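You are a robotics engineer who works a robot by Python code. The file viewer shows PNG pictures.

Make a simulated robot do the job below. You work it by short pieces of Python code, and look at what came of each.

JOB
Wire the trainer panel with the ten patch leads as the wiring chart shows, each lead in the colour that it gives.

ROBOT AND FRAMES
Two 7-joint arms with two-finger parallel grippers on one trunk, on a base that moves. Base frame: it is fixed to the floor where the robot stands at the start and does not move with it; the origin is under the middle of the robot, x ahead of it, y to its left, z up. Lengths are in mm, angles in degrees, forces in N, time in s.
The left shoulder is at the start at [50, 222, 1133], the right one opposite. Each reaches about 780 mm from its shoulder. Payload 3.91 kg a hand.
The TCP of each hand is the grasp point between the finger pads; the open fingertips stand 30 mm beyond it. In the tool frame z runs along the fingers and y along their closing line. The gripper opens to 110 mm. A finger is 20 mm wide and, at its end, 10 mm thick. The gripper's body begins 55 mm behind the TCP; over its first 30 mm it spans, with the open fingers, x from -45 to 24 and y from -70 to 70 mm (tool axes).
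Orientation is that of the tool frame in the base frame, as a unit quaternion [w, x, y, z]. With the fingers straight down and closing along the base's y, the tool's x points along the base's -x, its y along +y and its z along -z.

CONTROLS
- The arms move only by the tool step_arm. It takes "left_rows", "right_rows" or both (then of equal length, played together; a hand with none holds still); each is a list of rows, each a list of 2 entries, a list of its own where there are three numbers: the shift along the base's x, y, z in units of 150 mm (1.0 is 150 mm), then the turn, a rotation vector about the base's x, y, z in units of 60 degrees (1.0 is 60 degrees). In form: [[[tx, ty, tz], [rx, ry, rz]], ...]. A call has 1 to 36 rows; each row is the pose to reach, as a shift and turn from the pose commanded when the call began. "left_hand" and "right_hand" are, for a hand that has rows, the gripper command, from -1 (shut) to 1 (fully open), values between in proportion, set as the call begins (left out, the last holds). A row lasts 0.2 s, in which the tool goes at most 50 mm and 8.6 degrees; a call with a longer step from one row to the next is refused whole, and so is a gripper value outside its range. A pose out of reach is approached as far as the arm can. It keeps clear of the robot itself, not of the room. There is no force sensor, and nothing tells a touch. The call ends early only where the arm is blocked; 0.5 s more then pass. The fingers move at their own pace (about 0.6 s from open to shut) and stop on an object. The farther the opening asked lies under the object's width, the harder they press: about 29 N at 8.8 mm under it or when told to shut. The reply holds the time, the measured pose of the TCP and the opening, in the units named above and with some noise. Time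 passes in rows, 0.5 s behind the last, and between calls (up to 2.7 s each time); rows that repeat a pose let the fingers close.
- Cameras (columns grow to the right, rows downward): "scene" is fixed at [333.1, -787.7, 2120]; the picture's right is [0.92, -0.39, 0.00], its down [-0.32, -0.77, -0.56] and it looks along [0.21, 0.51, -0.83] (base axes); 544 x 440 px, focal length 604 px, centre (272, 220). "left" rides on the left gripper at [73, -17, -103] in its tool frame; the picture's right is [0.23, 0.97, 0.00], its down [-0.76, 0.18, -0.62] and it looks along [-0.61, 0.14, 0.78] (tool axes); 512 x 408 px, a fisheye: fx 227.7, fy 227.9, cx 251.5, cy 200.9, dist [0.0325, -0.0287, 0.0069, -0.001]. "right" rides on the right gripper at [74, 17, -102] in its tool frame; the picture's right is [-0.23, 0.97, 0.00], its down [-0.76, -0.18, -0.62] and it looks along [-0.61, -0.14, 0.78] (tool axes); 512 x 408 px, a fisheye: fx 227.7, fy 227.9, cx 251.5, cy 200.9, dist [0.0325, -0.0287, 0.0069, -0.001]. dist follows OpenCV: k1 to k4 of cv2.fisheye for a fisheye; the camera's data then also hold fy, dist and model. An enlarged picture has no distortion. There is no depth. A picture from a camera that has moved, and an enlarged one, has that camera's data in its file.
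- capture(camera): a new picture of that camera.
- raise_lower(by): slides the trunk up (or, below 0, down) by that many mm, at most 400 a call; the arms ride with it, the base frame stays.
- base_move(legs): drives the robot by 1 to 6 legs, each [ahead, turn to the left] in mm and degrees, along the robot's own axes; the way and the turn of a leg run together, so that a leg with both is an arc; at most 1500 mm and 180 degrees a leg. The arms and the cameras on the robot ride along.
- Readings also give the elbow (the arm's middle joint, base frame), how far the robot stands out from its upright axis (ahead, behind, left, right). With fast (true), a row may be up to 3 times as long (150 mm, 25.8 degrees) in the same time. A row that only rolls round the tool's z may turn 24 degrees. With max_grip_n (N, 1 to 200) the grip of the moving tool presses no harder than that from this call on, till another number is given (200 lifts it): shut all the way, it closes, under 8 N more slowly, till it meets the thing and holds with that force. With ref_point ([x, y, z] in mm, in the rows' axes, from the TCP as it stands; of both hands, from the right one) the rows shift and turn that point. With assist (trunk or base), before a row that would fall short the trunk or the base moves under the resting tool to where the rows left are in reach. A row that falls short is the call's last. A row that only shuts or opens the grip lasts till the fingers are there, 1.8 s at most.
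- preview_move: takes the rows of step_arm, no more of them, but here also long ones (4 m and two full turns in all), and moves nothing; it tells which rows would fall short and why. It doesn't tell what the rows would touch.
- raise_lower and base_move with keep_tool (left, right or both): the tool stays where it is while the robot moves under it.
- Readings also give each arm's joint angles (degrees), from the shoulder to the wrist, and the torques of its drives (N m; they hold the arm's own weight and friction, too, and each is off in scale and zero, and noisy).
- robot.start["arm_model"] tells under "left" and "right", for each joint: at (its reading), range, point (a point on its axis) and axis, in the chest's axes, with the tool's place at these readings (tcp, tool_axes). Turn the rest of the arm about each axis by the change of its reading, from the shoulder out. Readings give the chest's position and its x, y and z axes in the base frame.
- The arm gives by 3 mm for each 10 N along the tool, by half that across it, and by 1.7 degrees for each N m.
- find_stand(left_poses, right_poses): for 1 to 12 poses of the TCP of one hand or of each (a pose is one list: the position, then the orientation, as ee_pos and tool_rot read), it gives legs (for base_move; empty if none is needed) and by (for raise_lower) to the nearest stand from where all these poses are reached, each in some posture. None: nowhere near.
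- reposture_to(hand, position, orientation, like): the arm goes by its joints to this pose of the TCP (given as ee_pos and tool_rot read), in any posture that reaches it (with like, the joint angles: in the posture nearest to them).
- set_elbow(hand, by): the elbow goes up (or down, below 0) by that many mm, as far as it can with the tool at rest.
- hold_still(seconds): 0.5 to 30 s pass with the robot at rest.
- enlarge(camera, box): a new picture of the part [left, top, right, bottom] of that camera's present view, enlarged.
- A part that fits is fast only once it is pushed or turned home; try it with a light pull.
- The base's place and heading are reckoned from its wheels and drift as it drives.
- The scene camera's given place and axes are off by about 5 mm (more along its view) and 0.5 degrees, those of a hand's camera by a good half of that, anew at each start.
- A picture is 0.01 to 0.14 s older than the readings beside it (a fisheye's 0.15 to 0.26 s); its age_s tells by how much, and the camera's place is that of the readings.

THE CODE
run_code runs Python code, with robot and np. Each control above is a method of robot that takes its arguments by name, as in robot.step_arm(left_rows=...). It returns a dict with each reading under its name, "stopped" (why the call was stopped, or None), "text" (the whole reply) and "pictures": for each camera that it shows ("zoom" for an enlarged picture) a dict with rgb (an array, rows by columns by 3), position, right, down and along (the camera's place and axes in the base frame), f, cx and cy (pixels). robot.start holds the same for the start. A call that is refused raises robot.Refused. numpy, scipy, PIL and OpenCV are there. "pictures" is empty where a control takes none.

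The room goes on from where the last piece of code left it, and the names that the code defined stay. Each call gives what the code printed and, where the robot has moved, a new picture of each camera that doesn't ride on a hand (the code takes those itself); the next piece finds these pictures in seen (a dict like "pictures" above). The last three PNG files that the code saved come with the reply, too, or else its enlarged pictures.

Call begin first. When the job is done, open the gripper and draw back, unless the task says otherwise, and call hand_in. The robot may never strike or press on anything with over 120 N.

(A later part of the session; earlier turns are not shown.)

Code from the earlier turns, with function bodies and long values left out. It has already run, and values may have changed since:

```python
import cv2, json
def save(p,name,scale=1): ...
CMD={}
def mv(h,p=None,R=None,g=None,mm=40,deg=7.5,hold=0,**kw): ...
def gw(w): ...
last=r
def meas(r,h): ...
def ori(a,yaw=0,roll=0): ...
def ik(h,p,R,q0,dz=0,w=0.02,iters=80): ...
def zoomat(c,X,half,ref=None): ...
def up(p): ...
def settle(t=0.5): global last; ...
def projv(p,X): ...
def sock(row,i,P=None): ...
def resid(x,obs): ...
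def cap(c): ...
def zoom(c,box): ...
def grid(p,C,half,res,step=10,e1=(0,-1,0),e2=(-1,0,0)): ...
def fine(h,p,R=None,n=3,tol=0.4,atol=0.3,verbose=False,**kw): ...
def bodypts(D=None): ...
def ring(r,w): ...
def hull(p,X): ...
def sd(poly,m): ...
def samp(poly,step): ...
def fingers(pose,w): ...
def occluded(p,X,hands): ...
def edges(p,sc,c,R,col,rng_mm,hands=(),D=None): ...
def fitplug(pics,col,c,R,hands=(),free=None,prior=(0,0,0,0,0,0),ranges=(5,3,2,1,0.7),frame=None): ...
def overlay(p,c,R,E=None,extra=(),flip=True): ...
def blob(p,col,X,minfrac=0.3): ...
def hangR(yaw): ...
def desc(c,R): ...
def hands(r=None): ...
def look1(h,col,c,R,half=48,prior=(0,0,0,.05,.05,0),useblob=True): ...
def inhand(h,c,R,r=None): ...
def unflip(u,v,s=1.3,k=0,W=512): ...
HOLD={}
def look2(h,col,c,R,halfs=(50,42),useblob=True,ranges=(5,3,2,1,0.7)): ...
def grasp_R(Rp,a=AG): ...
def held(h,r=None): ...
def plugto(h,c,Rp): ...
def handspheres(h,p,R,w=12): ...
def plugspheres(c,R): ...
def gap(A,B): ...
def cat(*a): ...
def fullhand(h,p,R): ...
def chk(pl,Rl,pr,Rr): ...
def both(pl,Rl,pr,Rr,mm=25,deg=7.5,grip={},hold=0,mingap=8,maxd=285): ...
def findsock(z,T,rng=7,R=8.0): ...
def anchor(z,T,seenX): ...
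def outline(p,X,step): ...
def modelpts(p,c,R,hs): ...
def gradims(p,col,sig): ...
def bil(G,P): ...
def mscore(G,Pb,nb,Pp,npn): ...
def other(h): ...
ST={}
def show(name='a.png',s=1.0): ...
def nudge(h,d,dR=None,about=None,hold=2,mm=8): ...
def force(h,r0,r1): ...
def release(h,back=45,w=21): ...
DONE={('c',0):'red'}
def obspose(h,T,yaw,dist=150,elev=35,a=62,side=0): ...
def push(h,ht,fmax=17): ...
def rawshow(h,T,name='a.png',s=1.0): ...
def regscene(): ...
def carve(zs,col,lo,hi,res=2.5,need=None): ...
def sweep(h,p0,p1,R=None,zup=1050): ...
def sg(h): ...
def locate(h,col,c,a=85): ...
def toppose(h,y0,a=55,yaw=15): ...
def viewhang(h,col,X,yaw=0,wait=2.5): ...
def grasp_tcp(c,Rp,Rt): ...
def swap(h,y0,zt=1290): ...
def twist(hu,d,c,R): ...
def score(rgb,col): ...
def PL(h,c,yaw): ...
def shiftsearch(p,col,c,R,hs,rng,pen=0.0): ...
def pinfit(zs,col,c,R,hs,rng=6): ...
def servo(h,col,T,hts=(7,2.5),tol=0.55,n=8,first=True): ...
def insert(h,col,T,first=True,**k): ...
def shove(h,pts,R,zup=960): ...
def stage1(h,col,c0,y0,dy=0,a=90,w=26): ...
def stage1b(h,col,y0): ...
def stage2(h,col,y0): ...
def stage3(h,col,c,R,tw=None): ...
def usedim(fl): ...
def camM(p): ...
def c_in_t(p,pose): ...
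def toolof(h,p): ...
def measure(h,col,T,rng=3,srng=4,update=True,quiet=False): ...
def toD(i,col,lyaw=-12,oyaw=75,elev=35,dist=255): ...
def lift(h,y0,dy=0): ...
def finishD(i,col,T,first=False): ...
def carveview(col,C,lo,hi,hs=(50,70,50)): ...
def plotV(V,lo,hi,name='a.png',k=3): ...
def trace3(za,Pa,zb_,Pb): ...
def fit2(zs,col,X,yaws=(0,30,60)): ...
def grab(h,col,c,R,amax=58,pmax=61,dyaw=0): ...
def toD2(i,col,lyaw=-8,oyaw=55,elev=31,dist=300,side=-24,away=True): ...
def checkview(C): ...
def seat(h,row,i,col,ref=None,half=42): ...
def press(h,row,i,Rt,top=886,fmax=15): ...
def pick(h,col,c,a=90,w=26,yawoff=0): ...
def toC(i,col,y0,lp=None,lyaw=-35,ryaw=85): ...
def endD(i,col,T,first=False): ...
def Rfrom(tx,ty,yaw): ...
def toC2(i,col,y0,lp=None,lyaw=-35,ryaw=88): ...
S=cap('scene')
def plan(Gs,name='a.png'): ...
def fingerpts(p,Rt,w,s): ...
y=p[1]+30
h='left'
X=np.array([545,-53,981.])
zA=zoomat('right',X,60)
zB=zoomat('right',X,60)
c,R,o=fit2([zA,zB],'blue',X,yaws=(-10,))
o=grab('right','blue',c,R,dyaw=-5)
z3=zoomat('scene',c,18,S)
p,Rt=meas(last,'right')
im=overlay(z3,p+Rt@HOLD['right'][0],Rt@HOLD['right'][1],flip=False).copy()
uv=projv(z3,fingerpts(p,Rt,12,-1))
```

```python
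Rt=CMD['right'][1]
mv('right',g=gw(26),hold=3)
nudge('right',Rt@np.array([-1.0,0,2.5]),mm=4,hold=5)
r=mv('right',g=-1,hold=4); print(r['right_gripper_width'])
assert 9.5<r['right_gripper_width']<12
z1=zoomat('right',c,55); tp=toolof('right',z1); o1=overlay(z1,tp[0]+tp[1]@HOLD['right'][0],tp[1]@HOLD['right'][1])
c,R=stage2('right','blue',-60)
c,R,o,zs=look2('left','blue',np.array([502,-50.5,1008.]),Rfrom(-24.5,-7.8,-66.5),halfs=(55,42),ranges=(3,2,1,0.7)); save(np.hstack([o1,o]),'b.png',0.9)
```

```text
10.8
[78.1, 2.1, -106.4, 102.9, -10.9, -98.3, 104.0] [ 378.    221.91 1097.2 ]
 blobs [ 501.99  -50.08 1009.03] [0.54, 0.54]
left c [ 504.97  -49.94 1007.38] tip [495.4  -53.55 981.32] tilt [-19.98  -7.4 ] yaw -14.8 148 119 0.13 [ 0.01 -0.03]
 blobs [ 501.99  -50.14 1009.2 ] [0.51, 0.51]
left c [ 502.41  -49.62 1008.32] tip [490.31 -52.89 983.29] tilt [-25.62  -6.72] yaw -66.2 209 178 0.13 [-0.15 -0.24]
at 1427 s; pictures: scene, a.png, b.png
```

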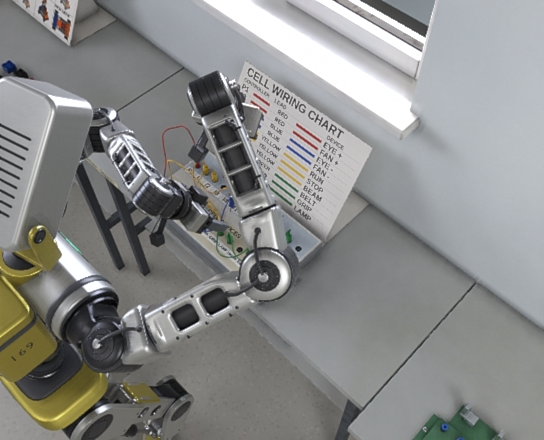

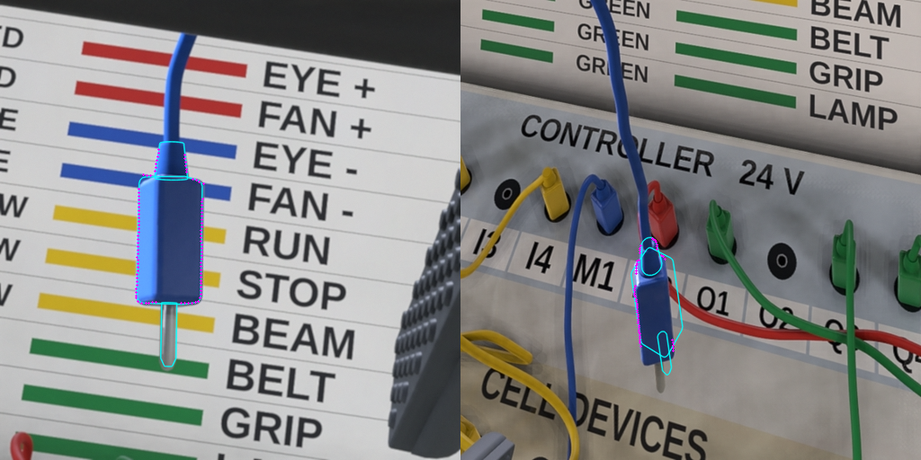

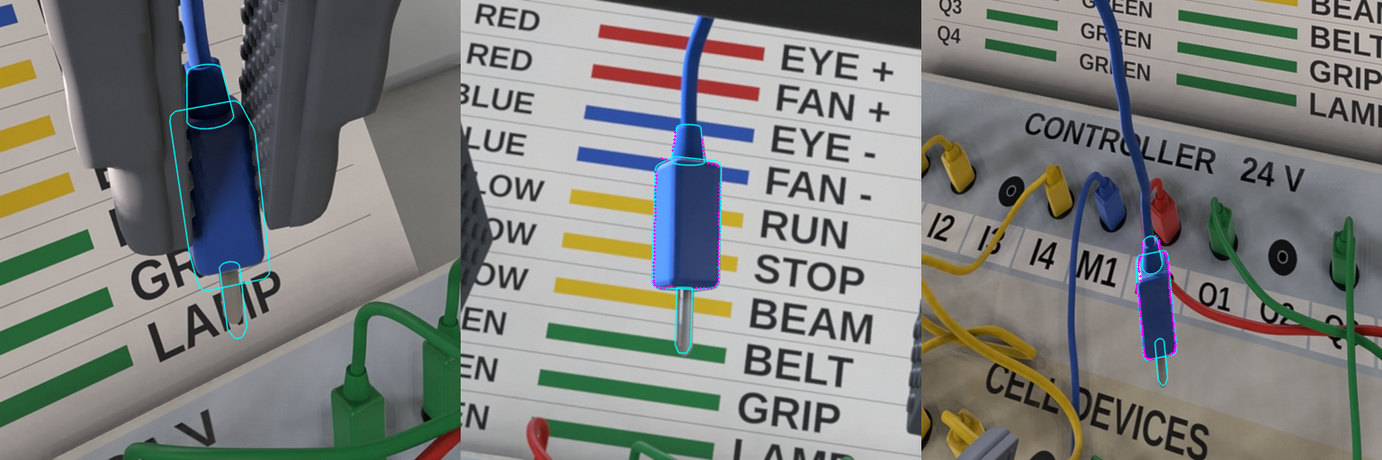

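```python
cc,RR=HOLD['right']; HOLD['right']=(np.array([-0.5,1.2,28.5]),RR)
o=grab('left','blue',c,R); save(o,'a.png'); print(HOLD)
q0=last['left_joint angles']; print(q0)
for yw in (-15,0,10,20,30,45):
    p,Rt=PL('left',sock('d',11)+[0,0,30],yw); q,e,m,el=ik('left',p,Rt,q0); print(yw,q.round(),round(e,3),round(m,1),el)
```

```text
a 58 in hand [ 2.98 -1.44 26.72] e [-0.   -1.3  -0.97] 98 87
 width 10.5
{'left': (array([ 2.98,  1.2 , 26.72]), array([[ 0.  , -0.87,  0.5 ],
       [ 1.  ,  0.  , -0.  ],
       [ 0.  ,  0.5 ,  0.87]])), 'right': (array([-0.5,  1.2, 28.5]), array([[ 0.  , -0.86,  0.51],
       [ 1.  ,  0.  ,  0.  ],
       [ 0.  ,  0.51,  0.86]]))}
[73.0, 14.8, -60.7, 78.3, 95.8, -84.4, -0.2]
-15 [ 71. -15. -90.  72.  42. -81.  75.] 0.0 7.7 [ 354.33  132.01 1074.95]
0 [ 71. -21. -91.  65.  42. -86.  88.] 0.0 1.8 [ 344.34  103.39 1081.41]
10 [ 71. -23. -91.  58.  42. -90.  95.] 0.099 0.0 [ 340.37   94.9  1082.49]
20 [ 71. -23. -91.  51.  43. -93. 102.] 0.262 0.0 [ 340.38   94.9  1082.53]
30 [ 71. -23. -90.  44.  44. -96. 108.] 0.417 0.0 [ 340.71   94.9  1083.5 ]
45 [  72.  -23.  -90.   41.   47. -102.  120.] 0.711 0.0 [ 341.88   94.9  1087.08]
at 1432 s; pictures: scene, a.png
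```

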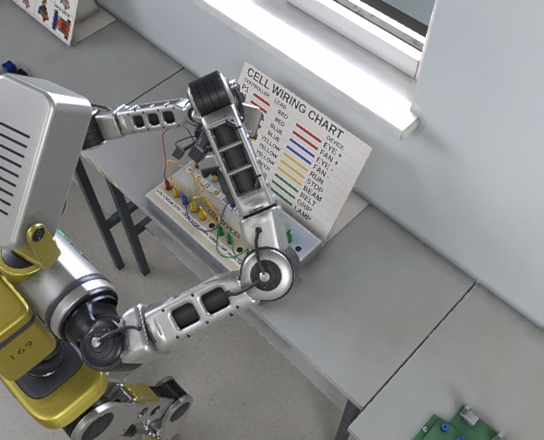

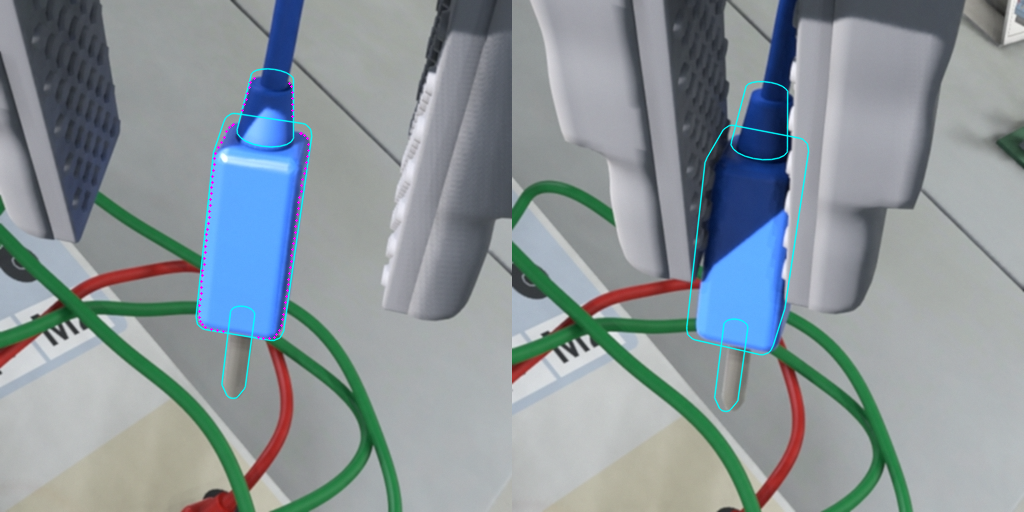

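```python
for c_,yw in (([425,-195,955],-35),([486,-214,890],-12),([486,-214,890],-18),([486,-214,960],-15),([486,-181,876],-10)):
    p,Rt=PL('left',np.array(c_,float),yw); q,e,m,el=ik('left',p,Rt,q0); print(c_,yw,q.round(),round(e,3),round(m,1),el)
T=toC2(11,'blue',-60,lp=[425,-195,958])
```

```text
[425, -195, 955] -35 [ 87. -11. -92.  90.  59. -77.  70.] 0.0 11.5 [ 375.64  150.82 1154.14]
[486, -214, 890] -12 [ 73. -23. -90.  62.  44. -81.  76.] 0.021 0.0 [ 342.94   94.9  1090.46]
[486, -214, 890] -18 [ 73. -21. -90.  65.  44. -79.  71.] 0.0 1.9 [ 346.82  103.64 1088.71]
[486, -214, 960] -15 [ 88. -22. -91.  67.  59. -81.  76.] 0.0 1.0 [ 356.6    99.65 1156.14]
[486, -181, 876] -10 [ 71. -17. -91.  71.  42. -83.  80.] 0.0 5.9 [ 352.25  123.11 1078.81]
sock [ 590.94 -180.39  845.7 ] [(0.63, 0.75), (0.63, 0.59)] off [ 2.97  0.04 13.24] tilt [-0.03 -1.09] 68 -0.03 hold [-2.09  1.24 29.72]
at 1440 s; pictures: scene, b.png, a.png
```

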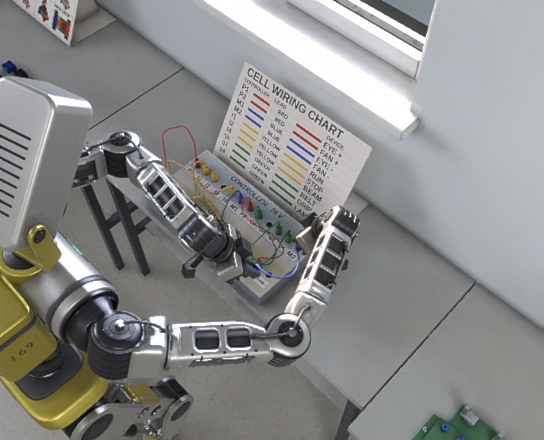

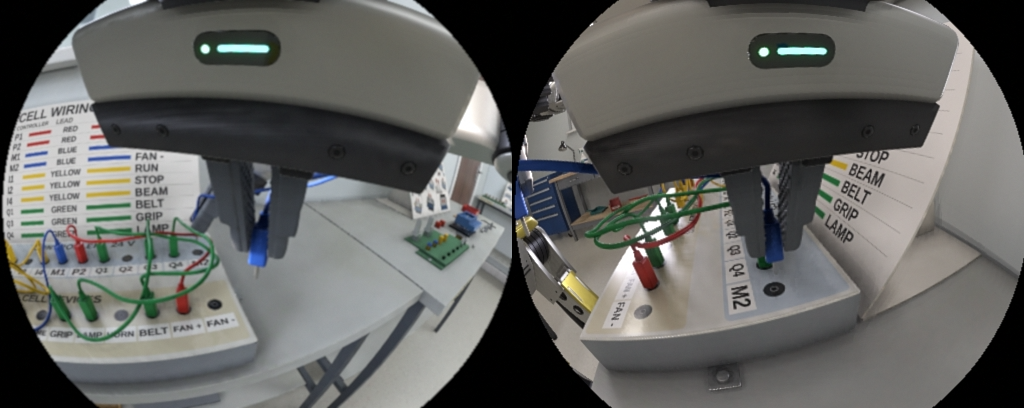

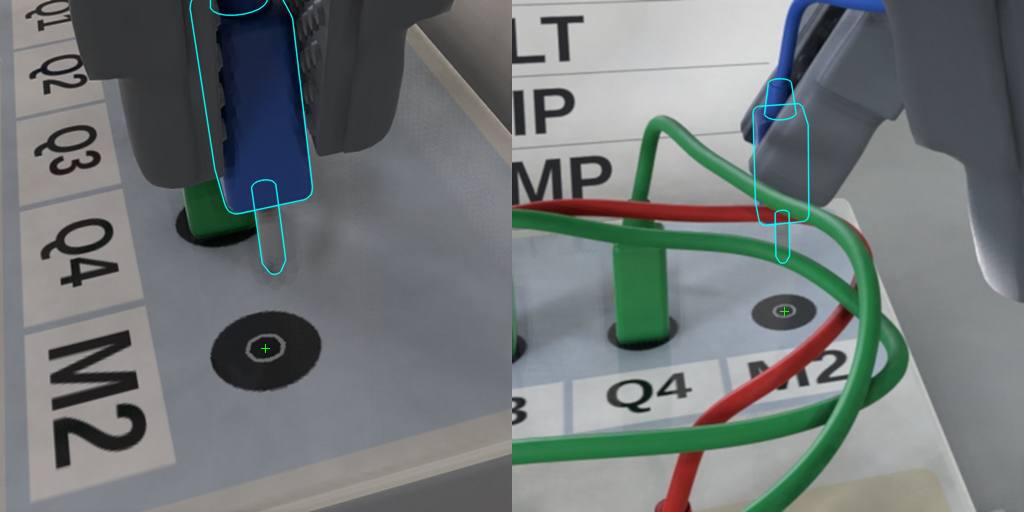

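```python
T,ok=servo('right','blue',T,first=False,n=4); print(ok); show('a.png',1.4)
```

```text
sock [ 590.96 -180.34  845.68] [(0.62, 0.77), (0.63, 0.59)] off [ 3.02 -0.12 13.51] tilt [ 0.05 -1.04] 69 0.17 hold [-1.95  1.31 29.49]
sock [ 591.45 -180.5   845.14] [(0.61, 0.75), (0.63, 0.59)] off [ 0.16 -0.12  6.91] tilt [ 0.03 -0.22] 75 0.06 hold [-2.31  1.18 30.58]
sock [ 590.95 -180.57  845.32] [(0.61, 0.73), (0.6, 0.59)] off [-0.34  0.32  3.24] tilt [0.09 0.17] 65 0.11 hold [-2.14  1.26 29.77]
True
at 1442 s; pictures: scene, a.png
```

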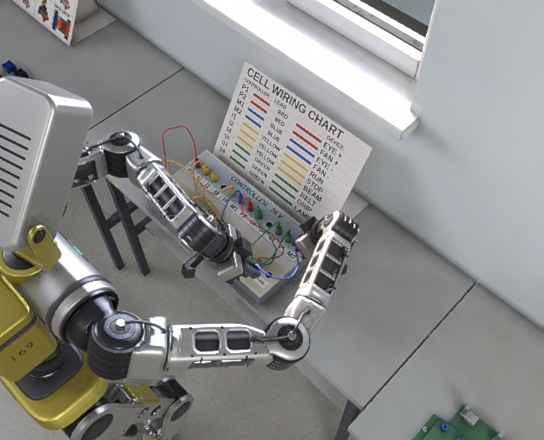

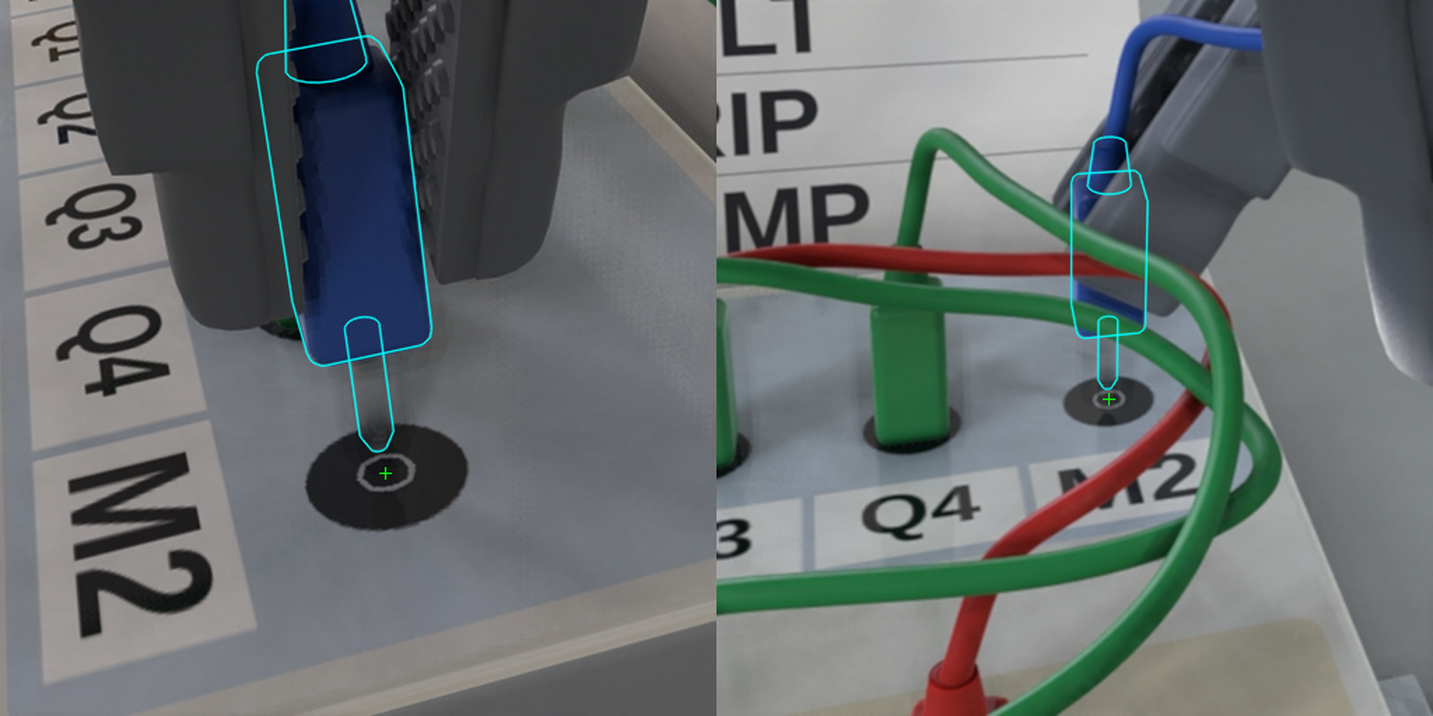

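```python
ok=push('right',ST['off'][2])
save(np.hstack([up(zoomat('right',T+[0,0,12],48)),up(zoomat('left',T+[0,0,12],42))]),'a.png',1.0)
if ok:
    release('right',back=35); DONE[('c',11)]='blue'; settle(0.5); checkview([540,-180,920])
```

```text
4:4.5/3N 7:8.3/3N 10:7.9/4N 13:9.5/7N 16:13.6/7N 19:14.0/10N 22:14.0/14N 25:14.1/18N lat [-0.55 -0.53] [6.78 4.41] OK
at 1452 s; pictures: scene, a.png, b.png, c.png
```

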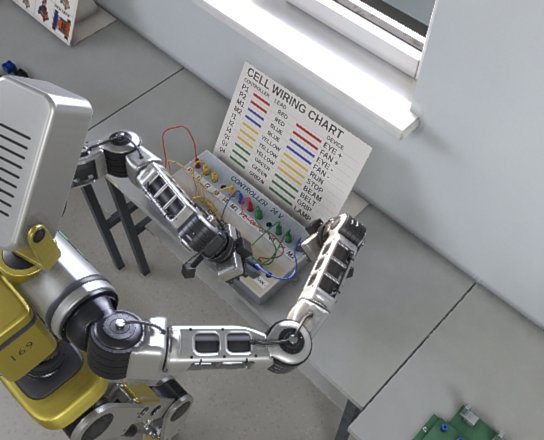

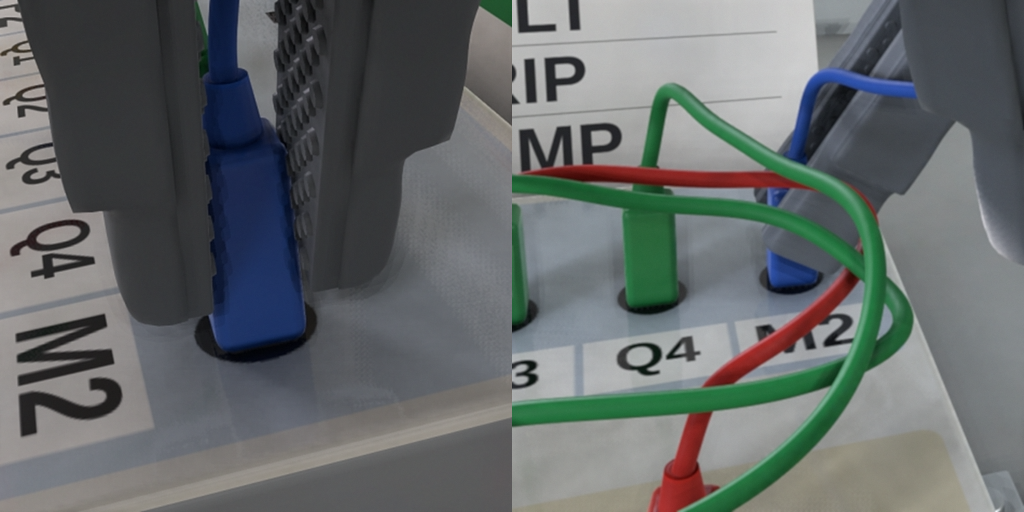

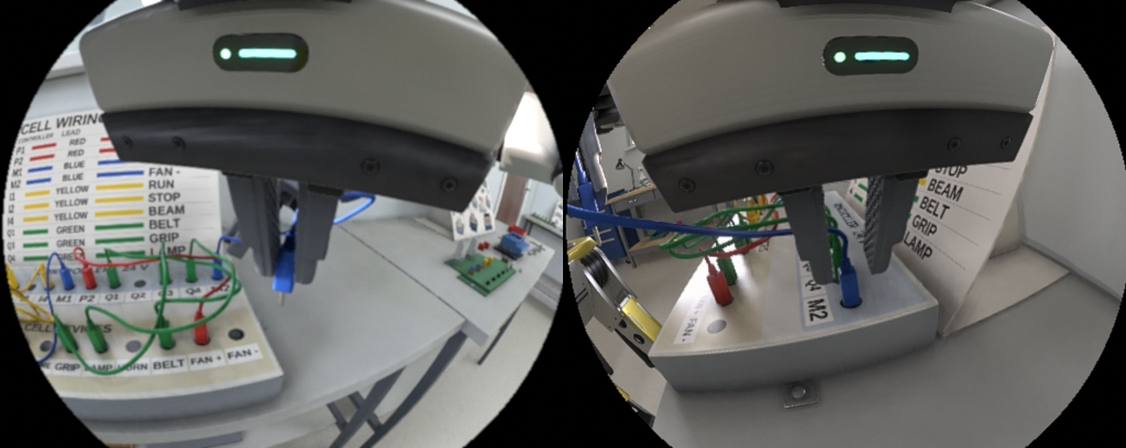

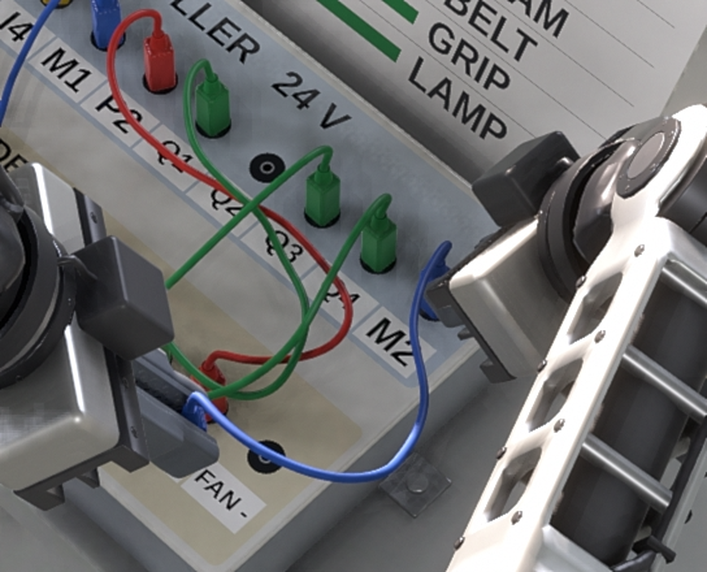

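```python
mv('right',[600,-268,935],mm=12)
mv('right',[600,-380,975],mm=15)
both(*CMD['left'],[520,-430,1000],ori(60,60),mm=20)
T=sock('d',11)+[0,0,1]
for a in [(62,315,33,-24),(58,315,33,-24),(66,300,33,-24)]:
    Rr=obspose('right',T,a[0],dist=a[1],elev=a[2],side=a[3]); print(a,Rr[0],chk(*PL('left',T+[0,0,28],-12),*Rr),chk(*PL('left',T+[0,-41,45],-22),*Rr))
both(*PL('left',T+[-30,-38,118],-27),[465,-430,990],ori(62,38),mm=15)
both(*PL('left',T+[0,-41,95],-24),*CMD['right'],mm=12)
both(*PL('left',T+[0,-41,48],-23),*CMD['right'],mm=10); settle(0.5)
checkview([520,-200,900])
```

```text
(62, 315, 33, -24) [ 462.52 -358.6   961.1 ] (74.78482419072103, None) (41.69055153324423, None)
(58, 315, 33, -24) [ 450.2  -356.43  961.1 ] (70.8367523120663, None) (37.61983540804022, None)
(66, 300, 33, -24) [ 480.08 -348.43  952.93] (65.45988362177697, None) (33.37151452470762, None)
at 1461 s; pictures: scene, b.png, c.png
```

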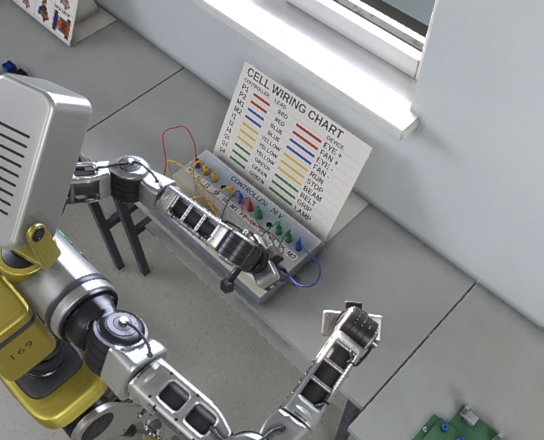

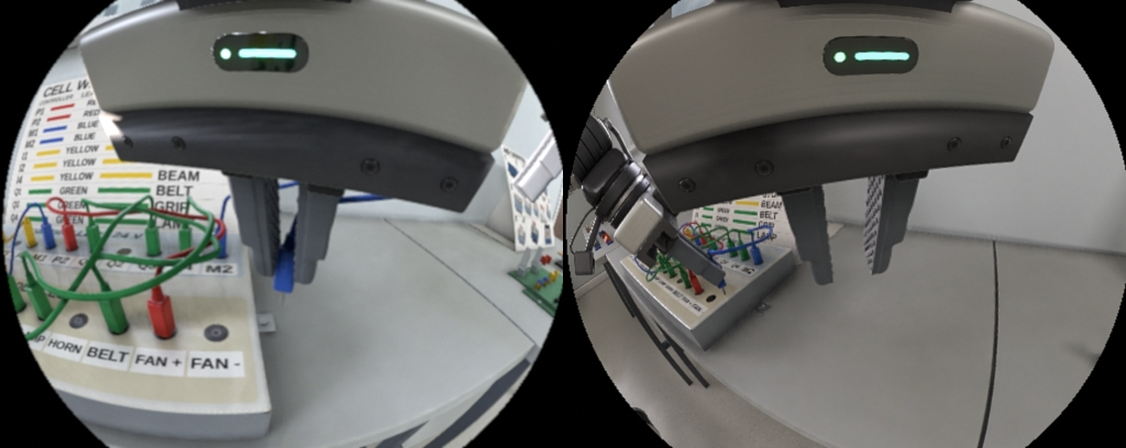

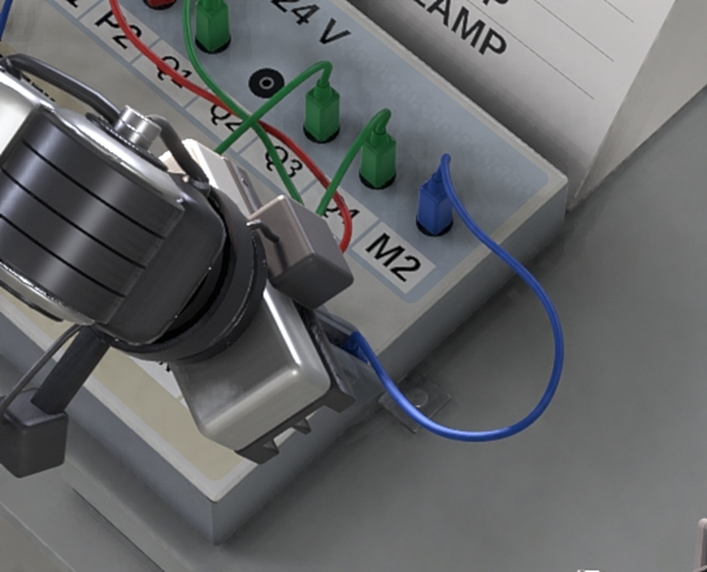

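```python
lyaw=-12
both(*PL('left',T+[0,-20,43],-15),*CMD['right'],mm=6)
both(*PL('left',T+[0,0,41],lyaw),*CMD['right'],mm=6)
Rr=obspose('right',T,56,dist=310,elev=32,side=-24)
both(*CMD['left'],*Rr,mm=15); settle(0.7)
save(np.hstack([up(cap('left')),up(cap('right'))]),'b.png',1.1)
T,off,R=measure('left','blue',T,7,7); show('a.png',1.3)
```

```text
sock [ 486.94 -182.18  845.77] [(0.58, 0.66), (0.6, 0.74)] off [ 4.69 -0.96 12.44] tilt [-3.42 -0.08] 66 0.05 hold [ 0.06  1.01 31.9 ]
at 1466 s; pictures: scene, b.png, a.png
```

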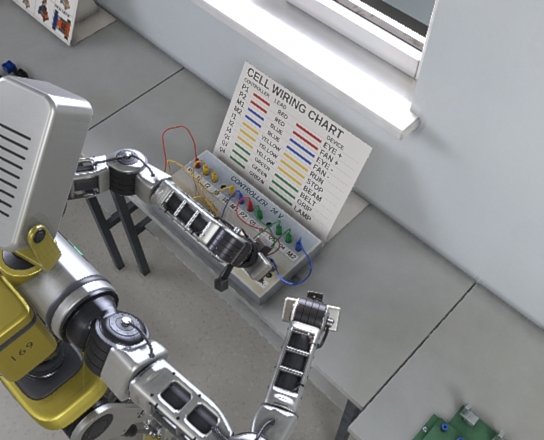

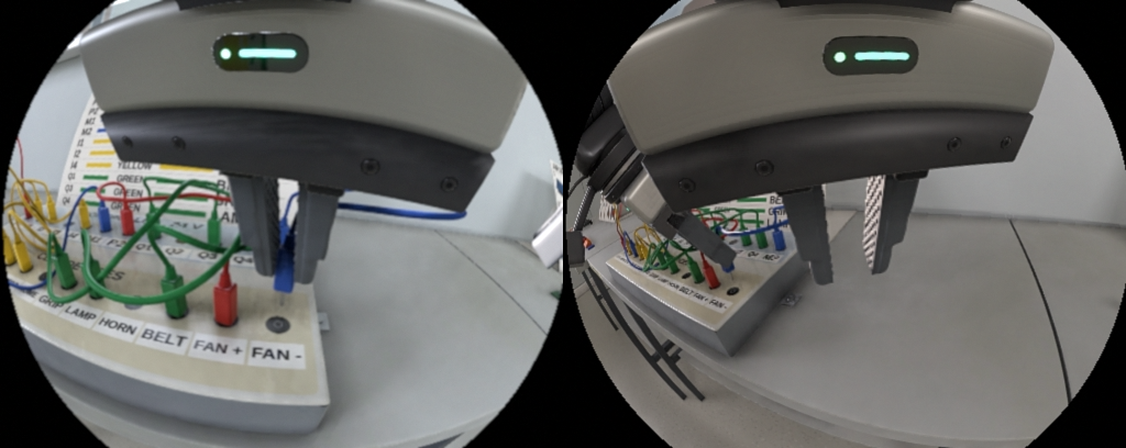

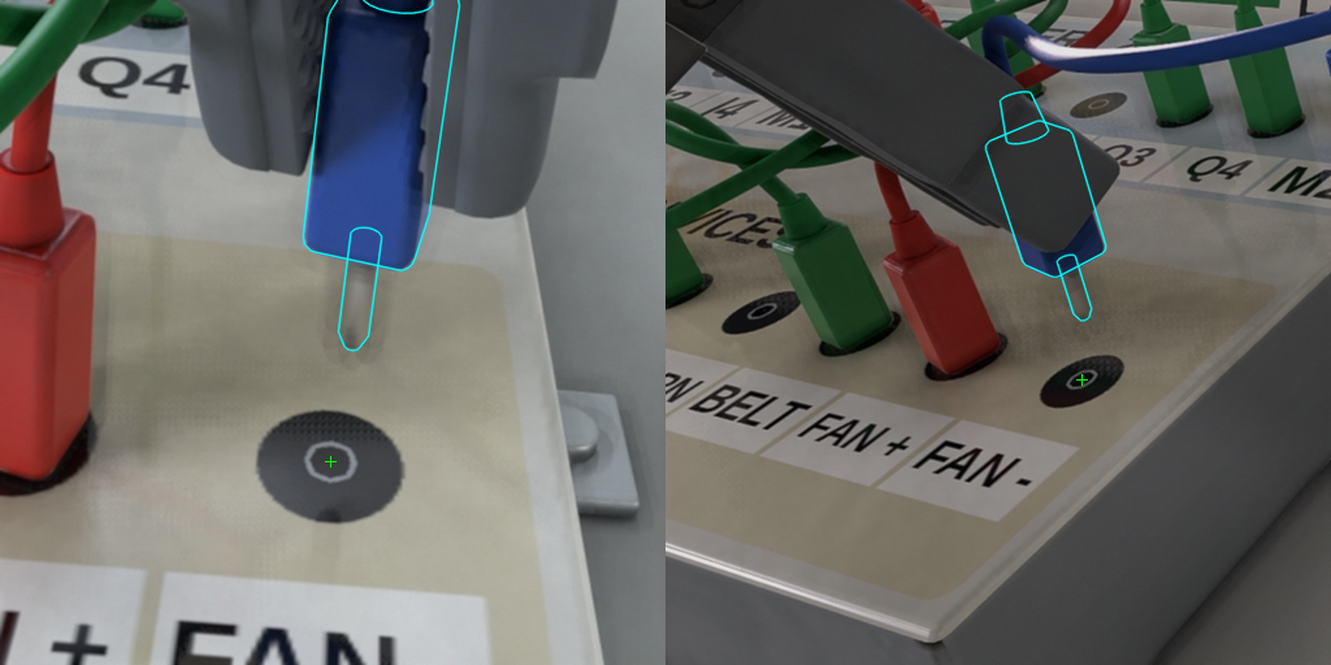

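```python
T,ok=insert('left','blue',T,first=False); print(ok); checkview([520,-170,900])
```

```text
sock [ 486.9  -182.17  845.78] [(0.6, 0.65), (0.6, 0.75)] off [ 4.71 -0.97 12.43] tilt [-3.51 -0.17] 69 0.09 hold [ 0.02  1.06 31.9 ]
sock [ 487.77 -180.93  844.8 ] [(0.61, 0.68), (0.6, 0.74)] off [ 0.24 -0.3   6.38] tilt [ 0.3  -0.18] 73 0.06 hold [-0.49  1.39 33.38]
sock [ 486.98 -181.73  845.07] [(0.58, 0.6), (0.62, 0.7)] off [-0.36  0.32  2.23] tilt [ 1.11 -0.24] 54 -0.04 hold [ 0.25  1.26 31.76]
4:2.7/2N 7:6.4/4N 10:7.0/5N 13:10.5/10N 16:12.0/9N 19:13.5/12N 22:13.6/18N lat [-1.82  1.86] [-0.81 -3.19] OK
True
at 1474 s; pictures: scene, a.png, b.png, c.png
```

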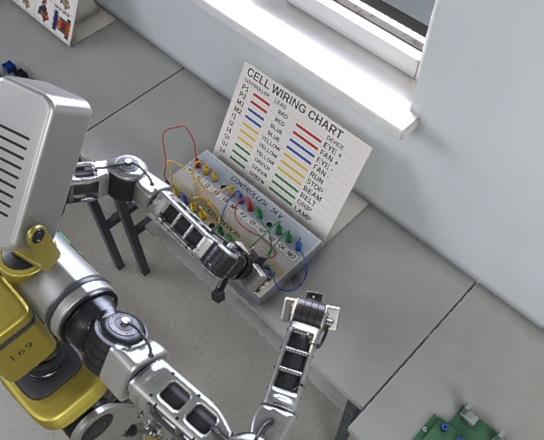

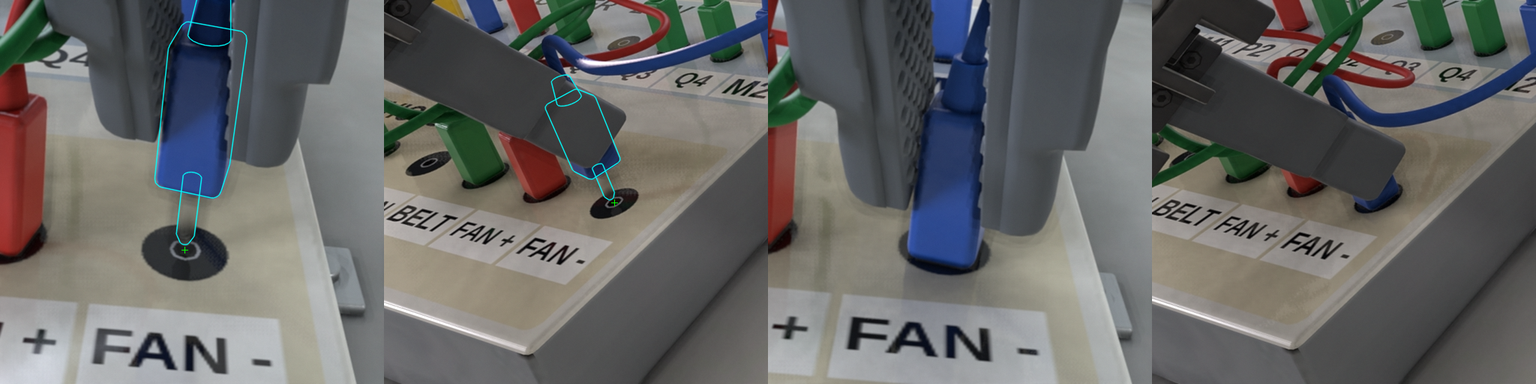

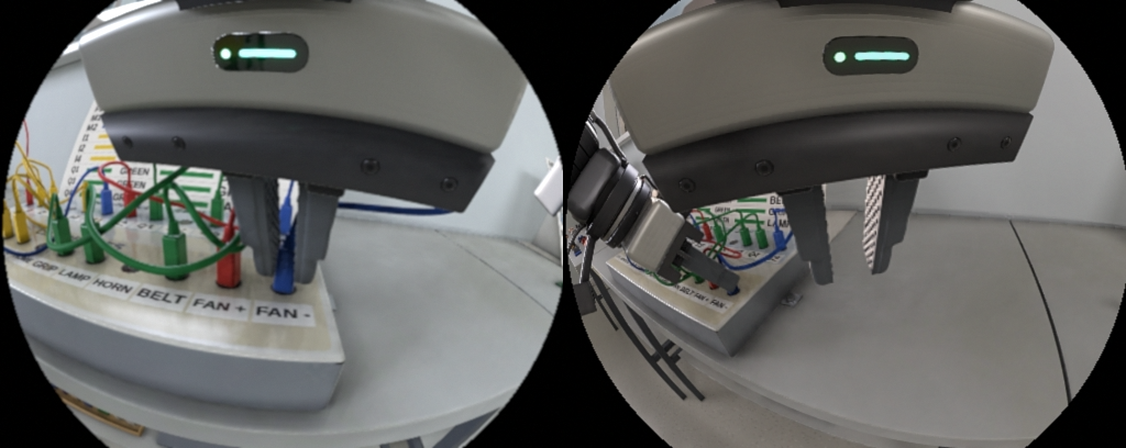

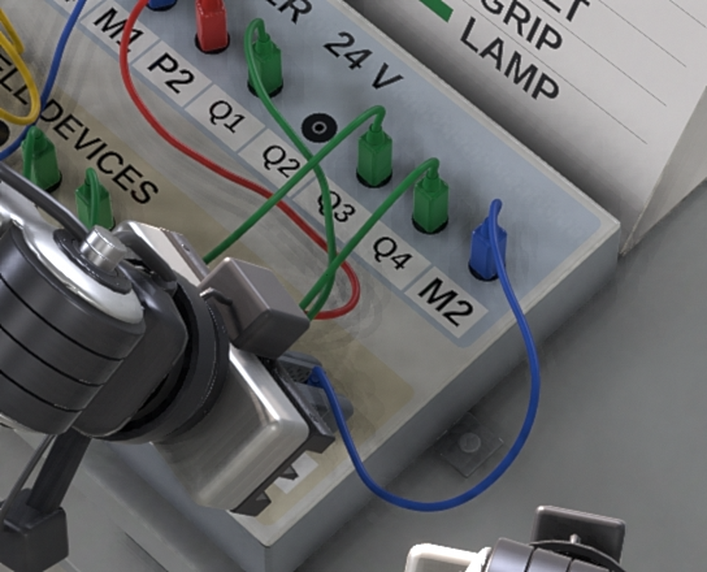

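```python
release('left',back=42,w=17); DONE[('d',11)]='blue'
settle(0.5)
save(np.hstack([up(zoomat('left',T+[0,15,30],90)),up(zoomat('right',T+[-10,10,40],70))]),'a.png',1.2)
checkview([500,-160,900])
```

```text
at 1477 s; pictures: scene, a.png, b.png, c.png
```

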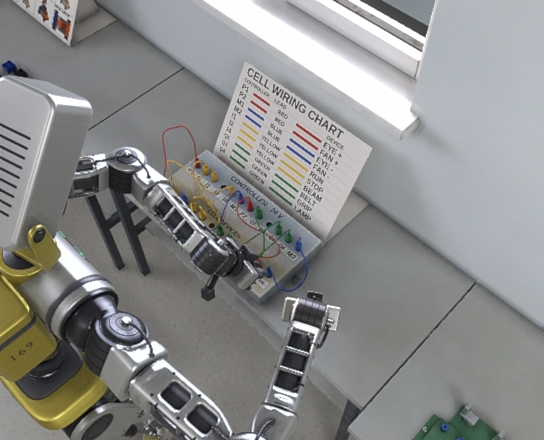

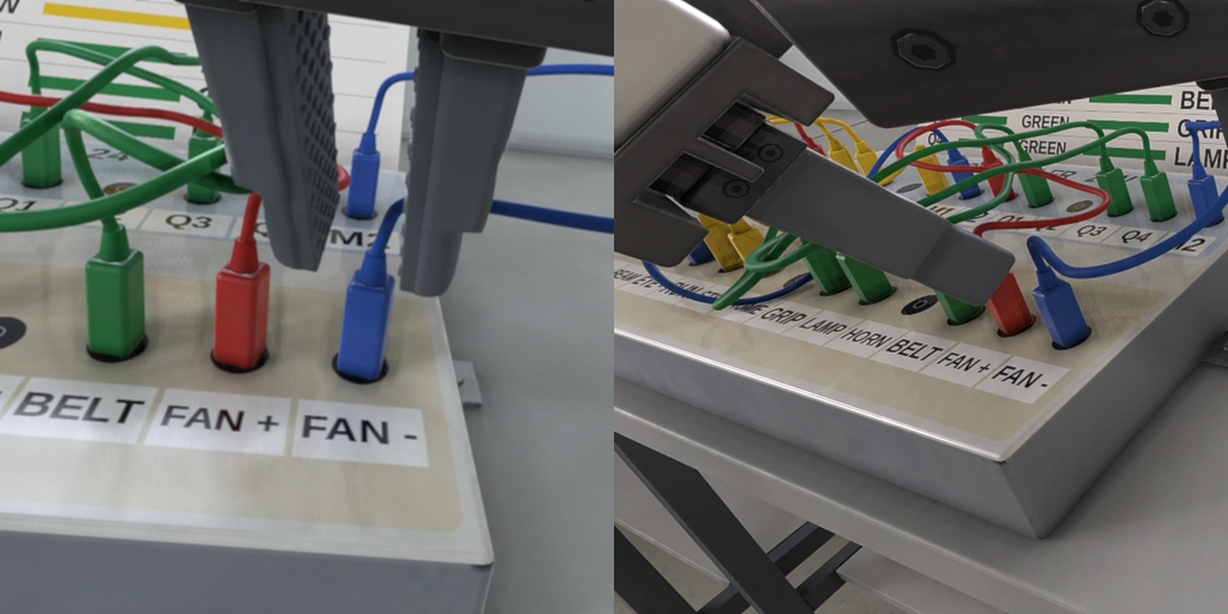

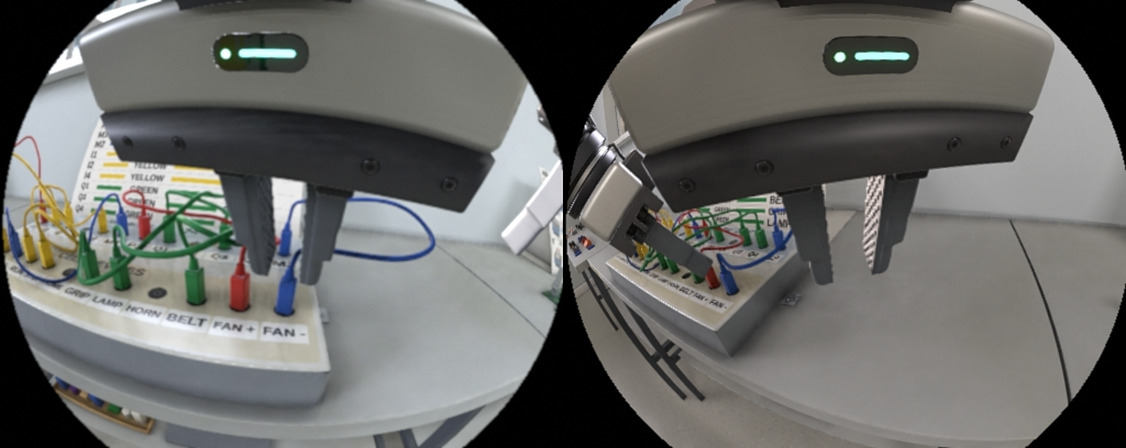

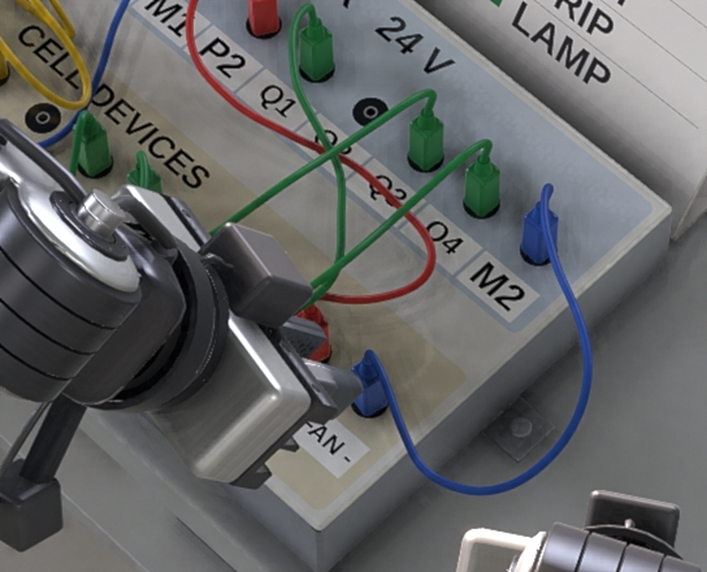

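```python
mv('left',CMD['left'][0]+[-15,-15,12],mm=8)
mv('left',CMD['left'][0]+[-25,0,45],mm=12)
both([405,-165,985],ori(52,-15),[470,-420,1000],ori(60,40),mm=15)
mv('left',g=1,hold=3); settle(0.7)
save(zoomat('scene',[540,-100,880],55,S),'c.png',1.5)
ims=[seat('left','d',i,DONE[('d',i)]) for i in (9,10,11)]+[seat('left','c',i,DONE[('c',i)]) for i in (9,10,11)]
save(np.hstack(ims),'a.png',1.1)
save(up(cap('left')),'b.png',1.6)
```

```text
d 9 green proud -0.5 yaw 84 score 49 disc 0.45
d 10 red proud -0.7 yaw 78 score 70 disc 0.48
d 11 blue proud -0.9 yaw 78 score 61 disc 0.52
c 9 green proud -1.1 yaw 0 score 56 disc 0.35
c 10 green proud -0.7 yaw 0 score 66 disc 0.48
c 11 blue proud -0.9 yaw 84 score 51 disc 0.15
at 1484 s; pictures: scene, c.png, a.png, b.png
```

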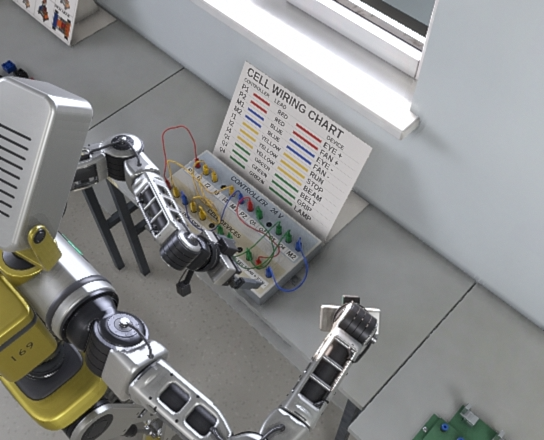

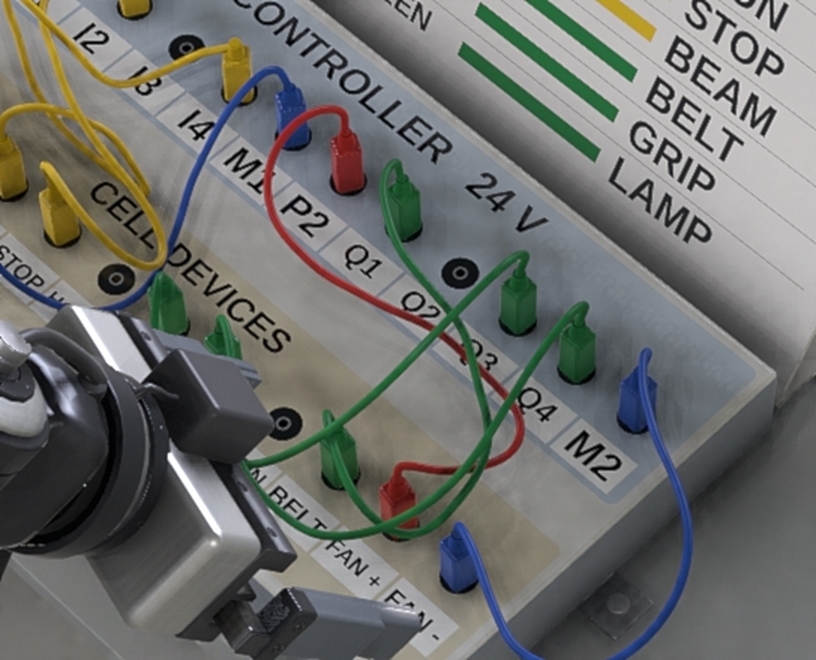

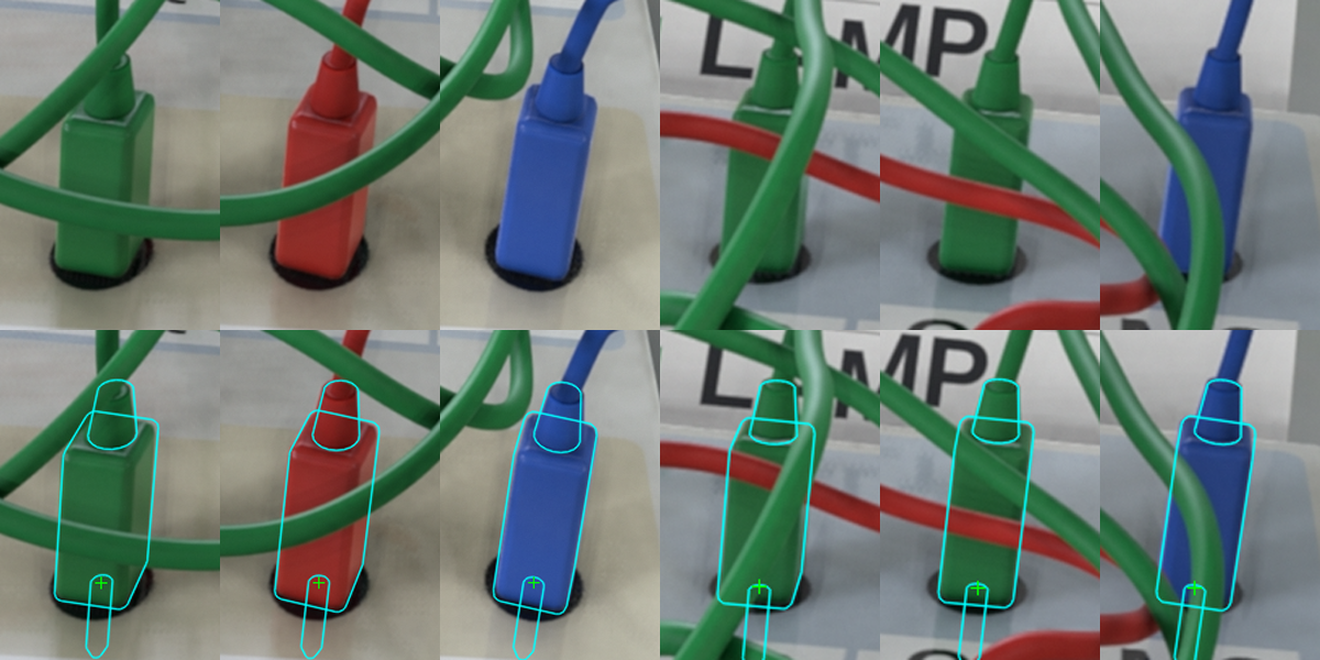

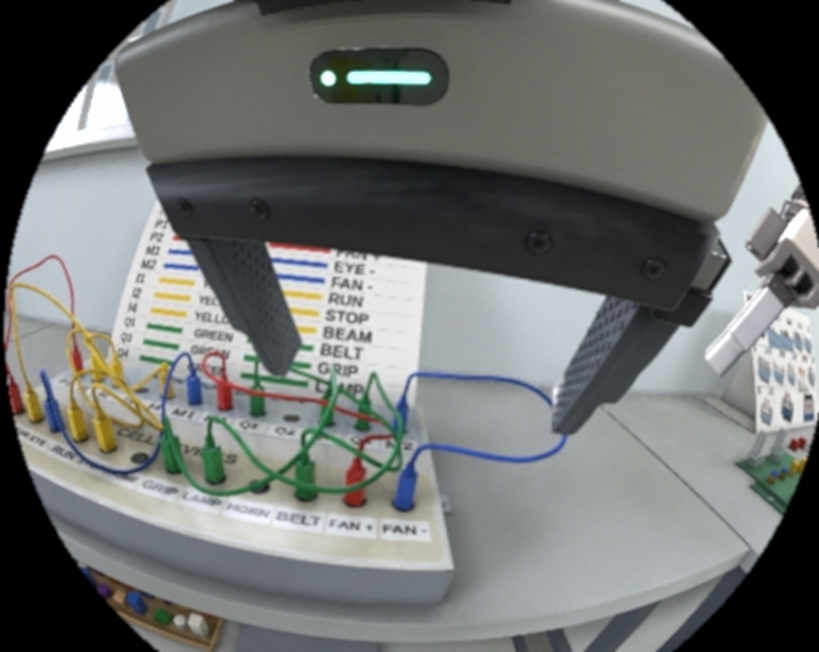

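```python
mv('left',[405,-30,990],ori(52,-10),mm=20); settle(0.7)
ims=[seat('left','d',i,DONE[('d',i)]) for i in (6,7)]+[seat('left','c',i,DONE[('c',i)]) for i in (4,5,6,7)]
save(np.hstack(ims),'a.png',1.1)
mv('left',[415,105,1000],ori(57,-8),mm=20); settle(0.7)
ims=[seat('left','d',i,DONE[('d',i)]) for i in (0,1,2,3,4)]+[seat('left','c',i,DONE[('c',i)]) for i in (0,1,2)]
save(np.hstack(ims),'b.png',1.0)
save(up(cap('left')),'c.png',1.6)
```

```text
d 6 green proud -0.7 yaw 78 score 71 disc 0.47
d 7 green proud -1.1 yaw 84 score 67 disc 0.40
c 4 yellow proud -0.7 yaw 36 score 81 disc 0.41
c 5 blue proud -0.9 yaw 72 score 38 disc 0.30
c 6 red proud -0.5 yaw 66 score 98 disc 0.42
c 7 green proud -0.7 yaw 84 score 75 disc 0.46
d 0 red proud -0.3 yaw 0 score 76 disc 0.40
d 1 yellow proud -0.7 yaw 84 score 78 disc 0.40
d 2 blue proud -1.3 yaw 0 score 61 disc 0.41
d 3 yellow proud -0.1 yaw 72 score 58 disc 0.48
d 4 yellow proud -0.9 yaw 72 score 66 disc 0.47
c 0 red proud -0.9 yaw 66 score 64 disc 0.22
c 1 yellow proud -0.5 yaw 72 score 72 disc 0.42
c 2 yellow proud -0.7 yaw 72 score 87 disc 0.42
at 1489 s; pictures: scene, a.png, b.png, c.png
```

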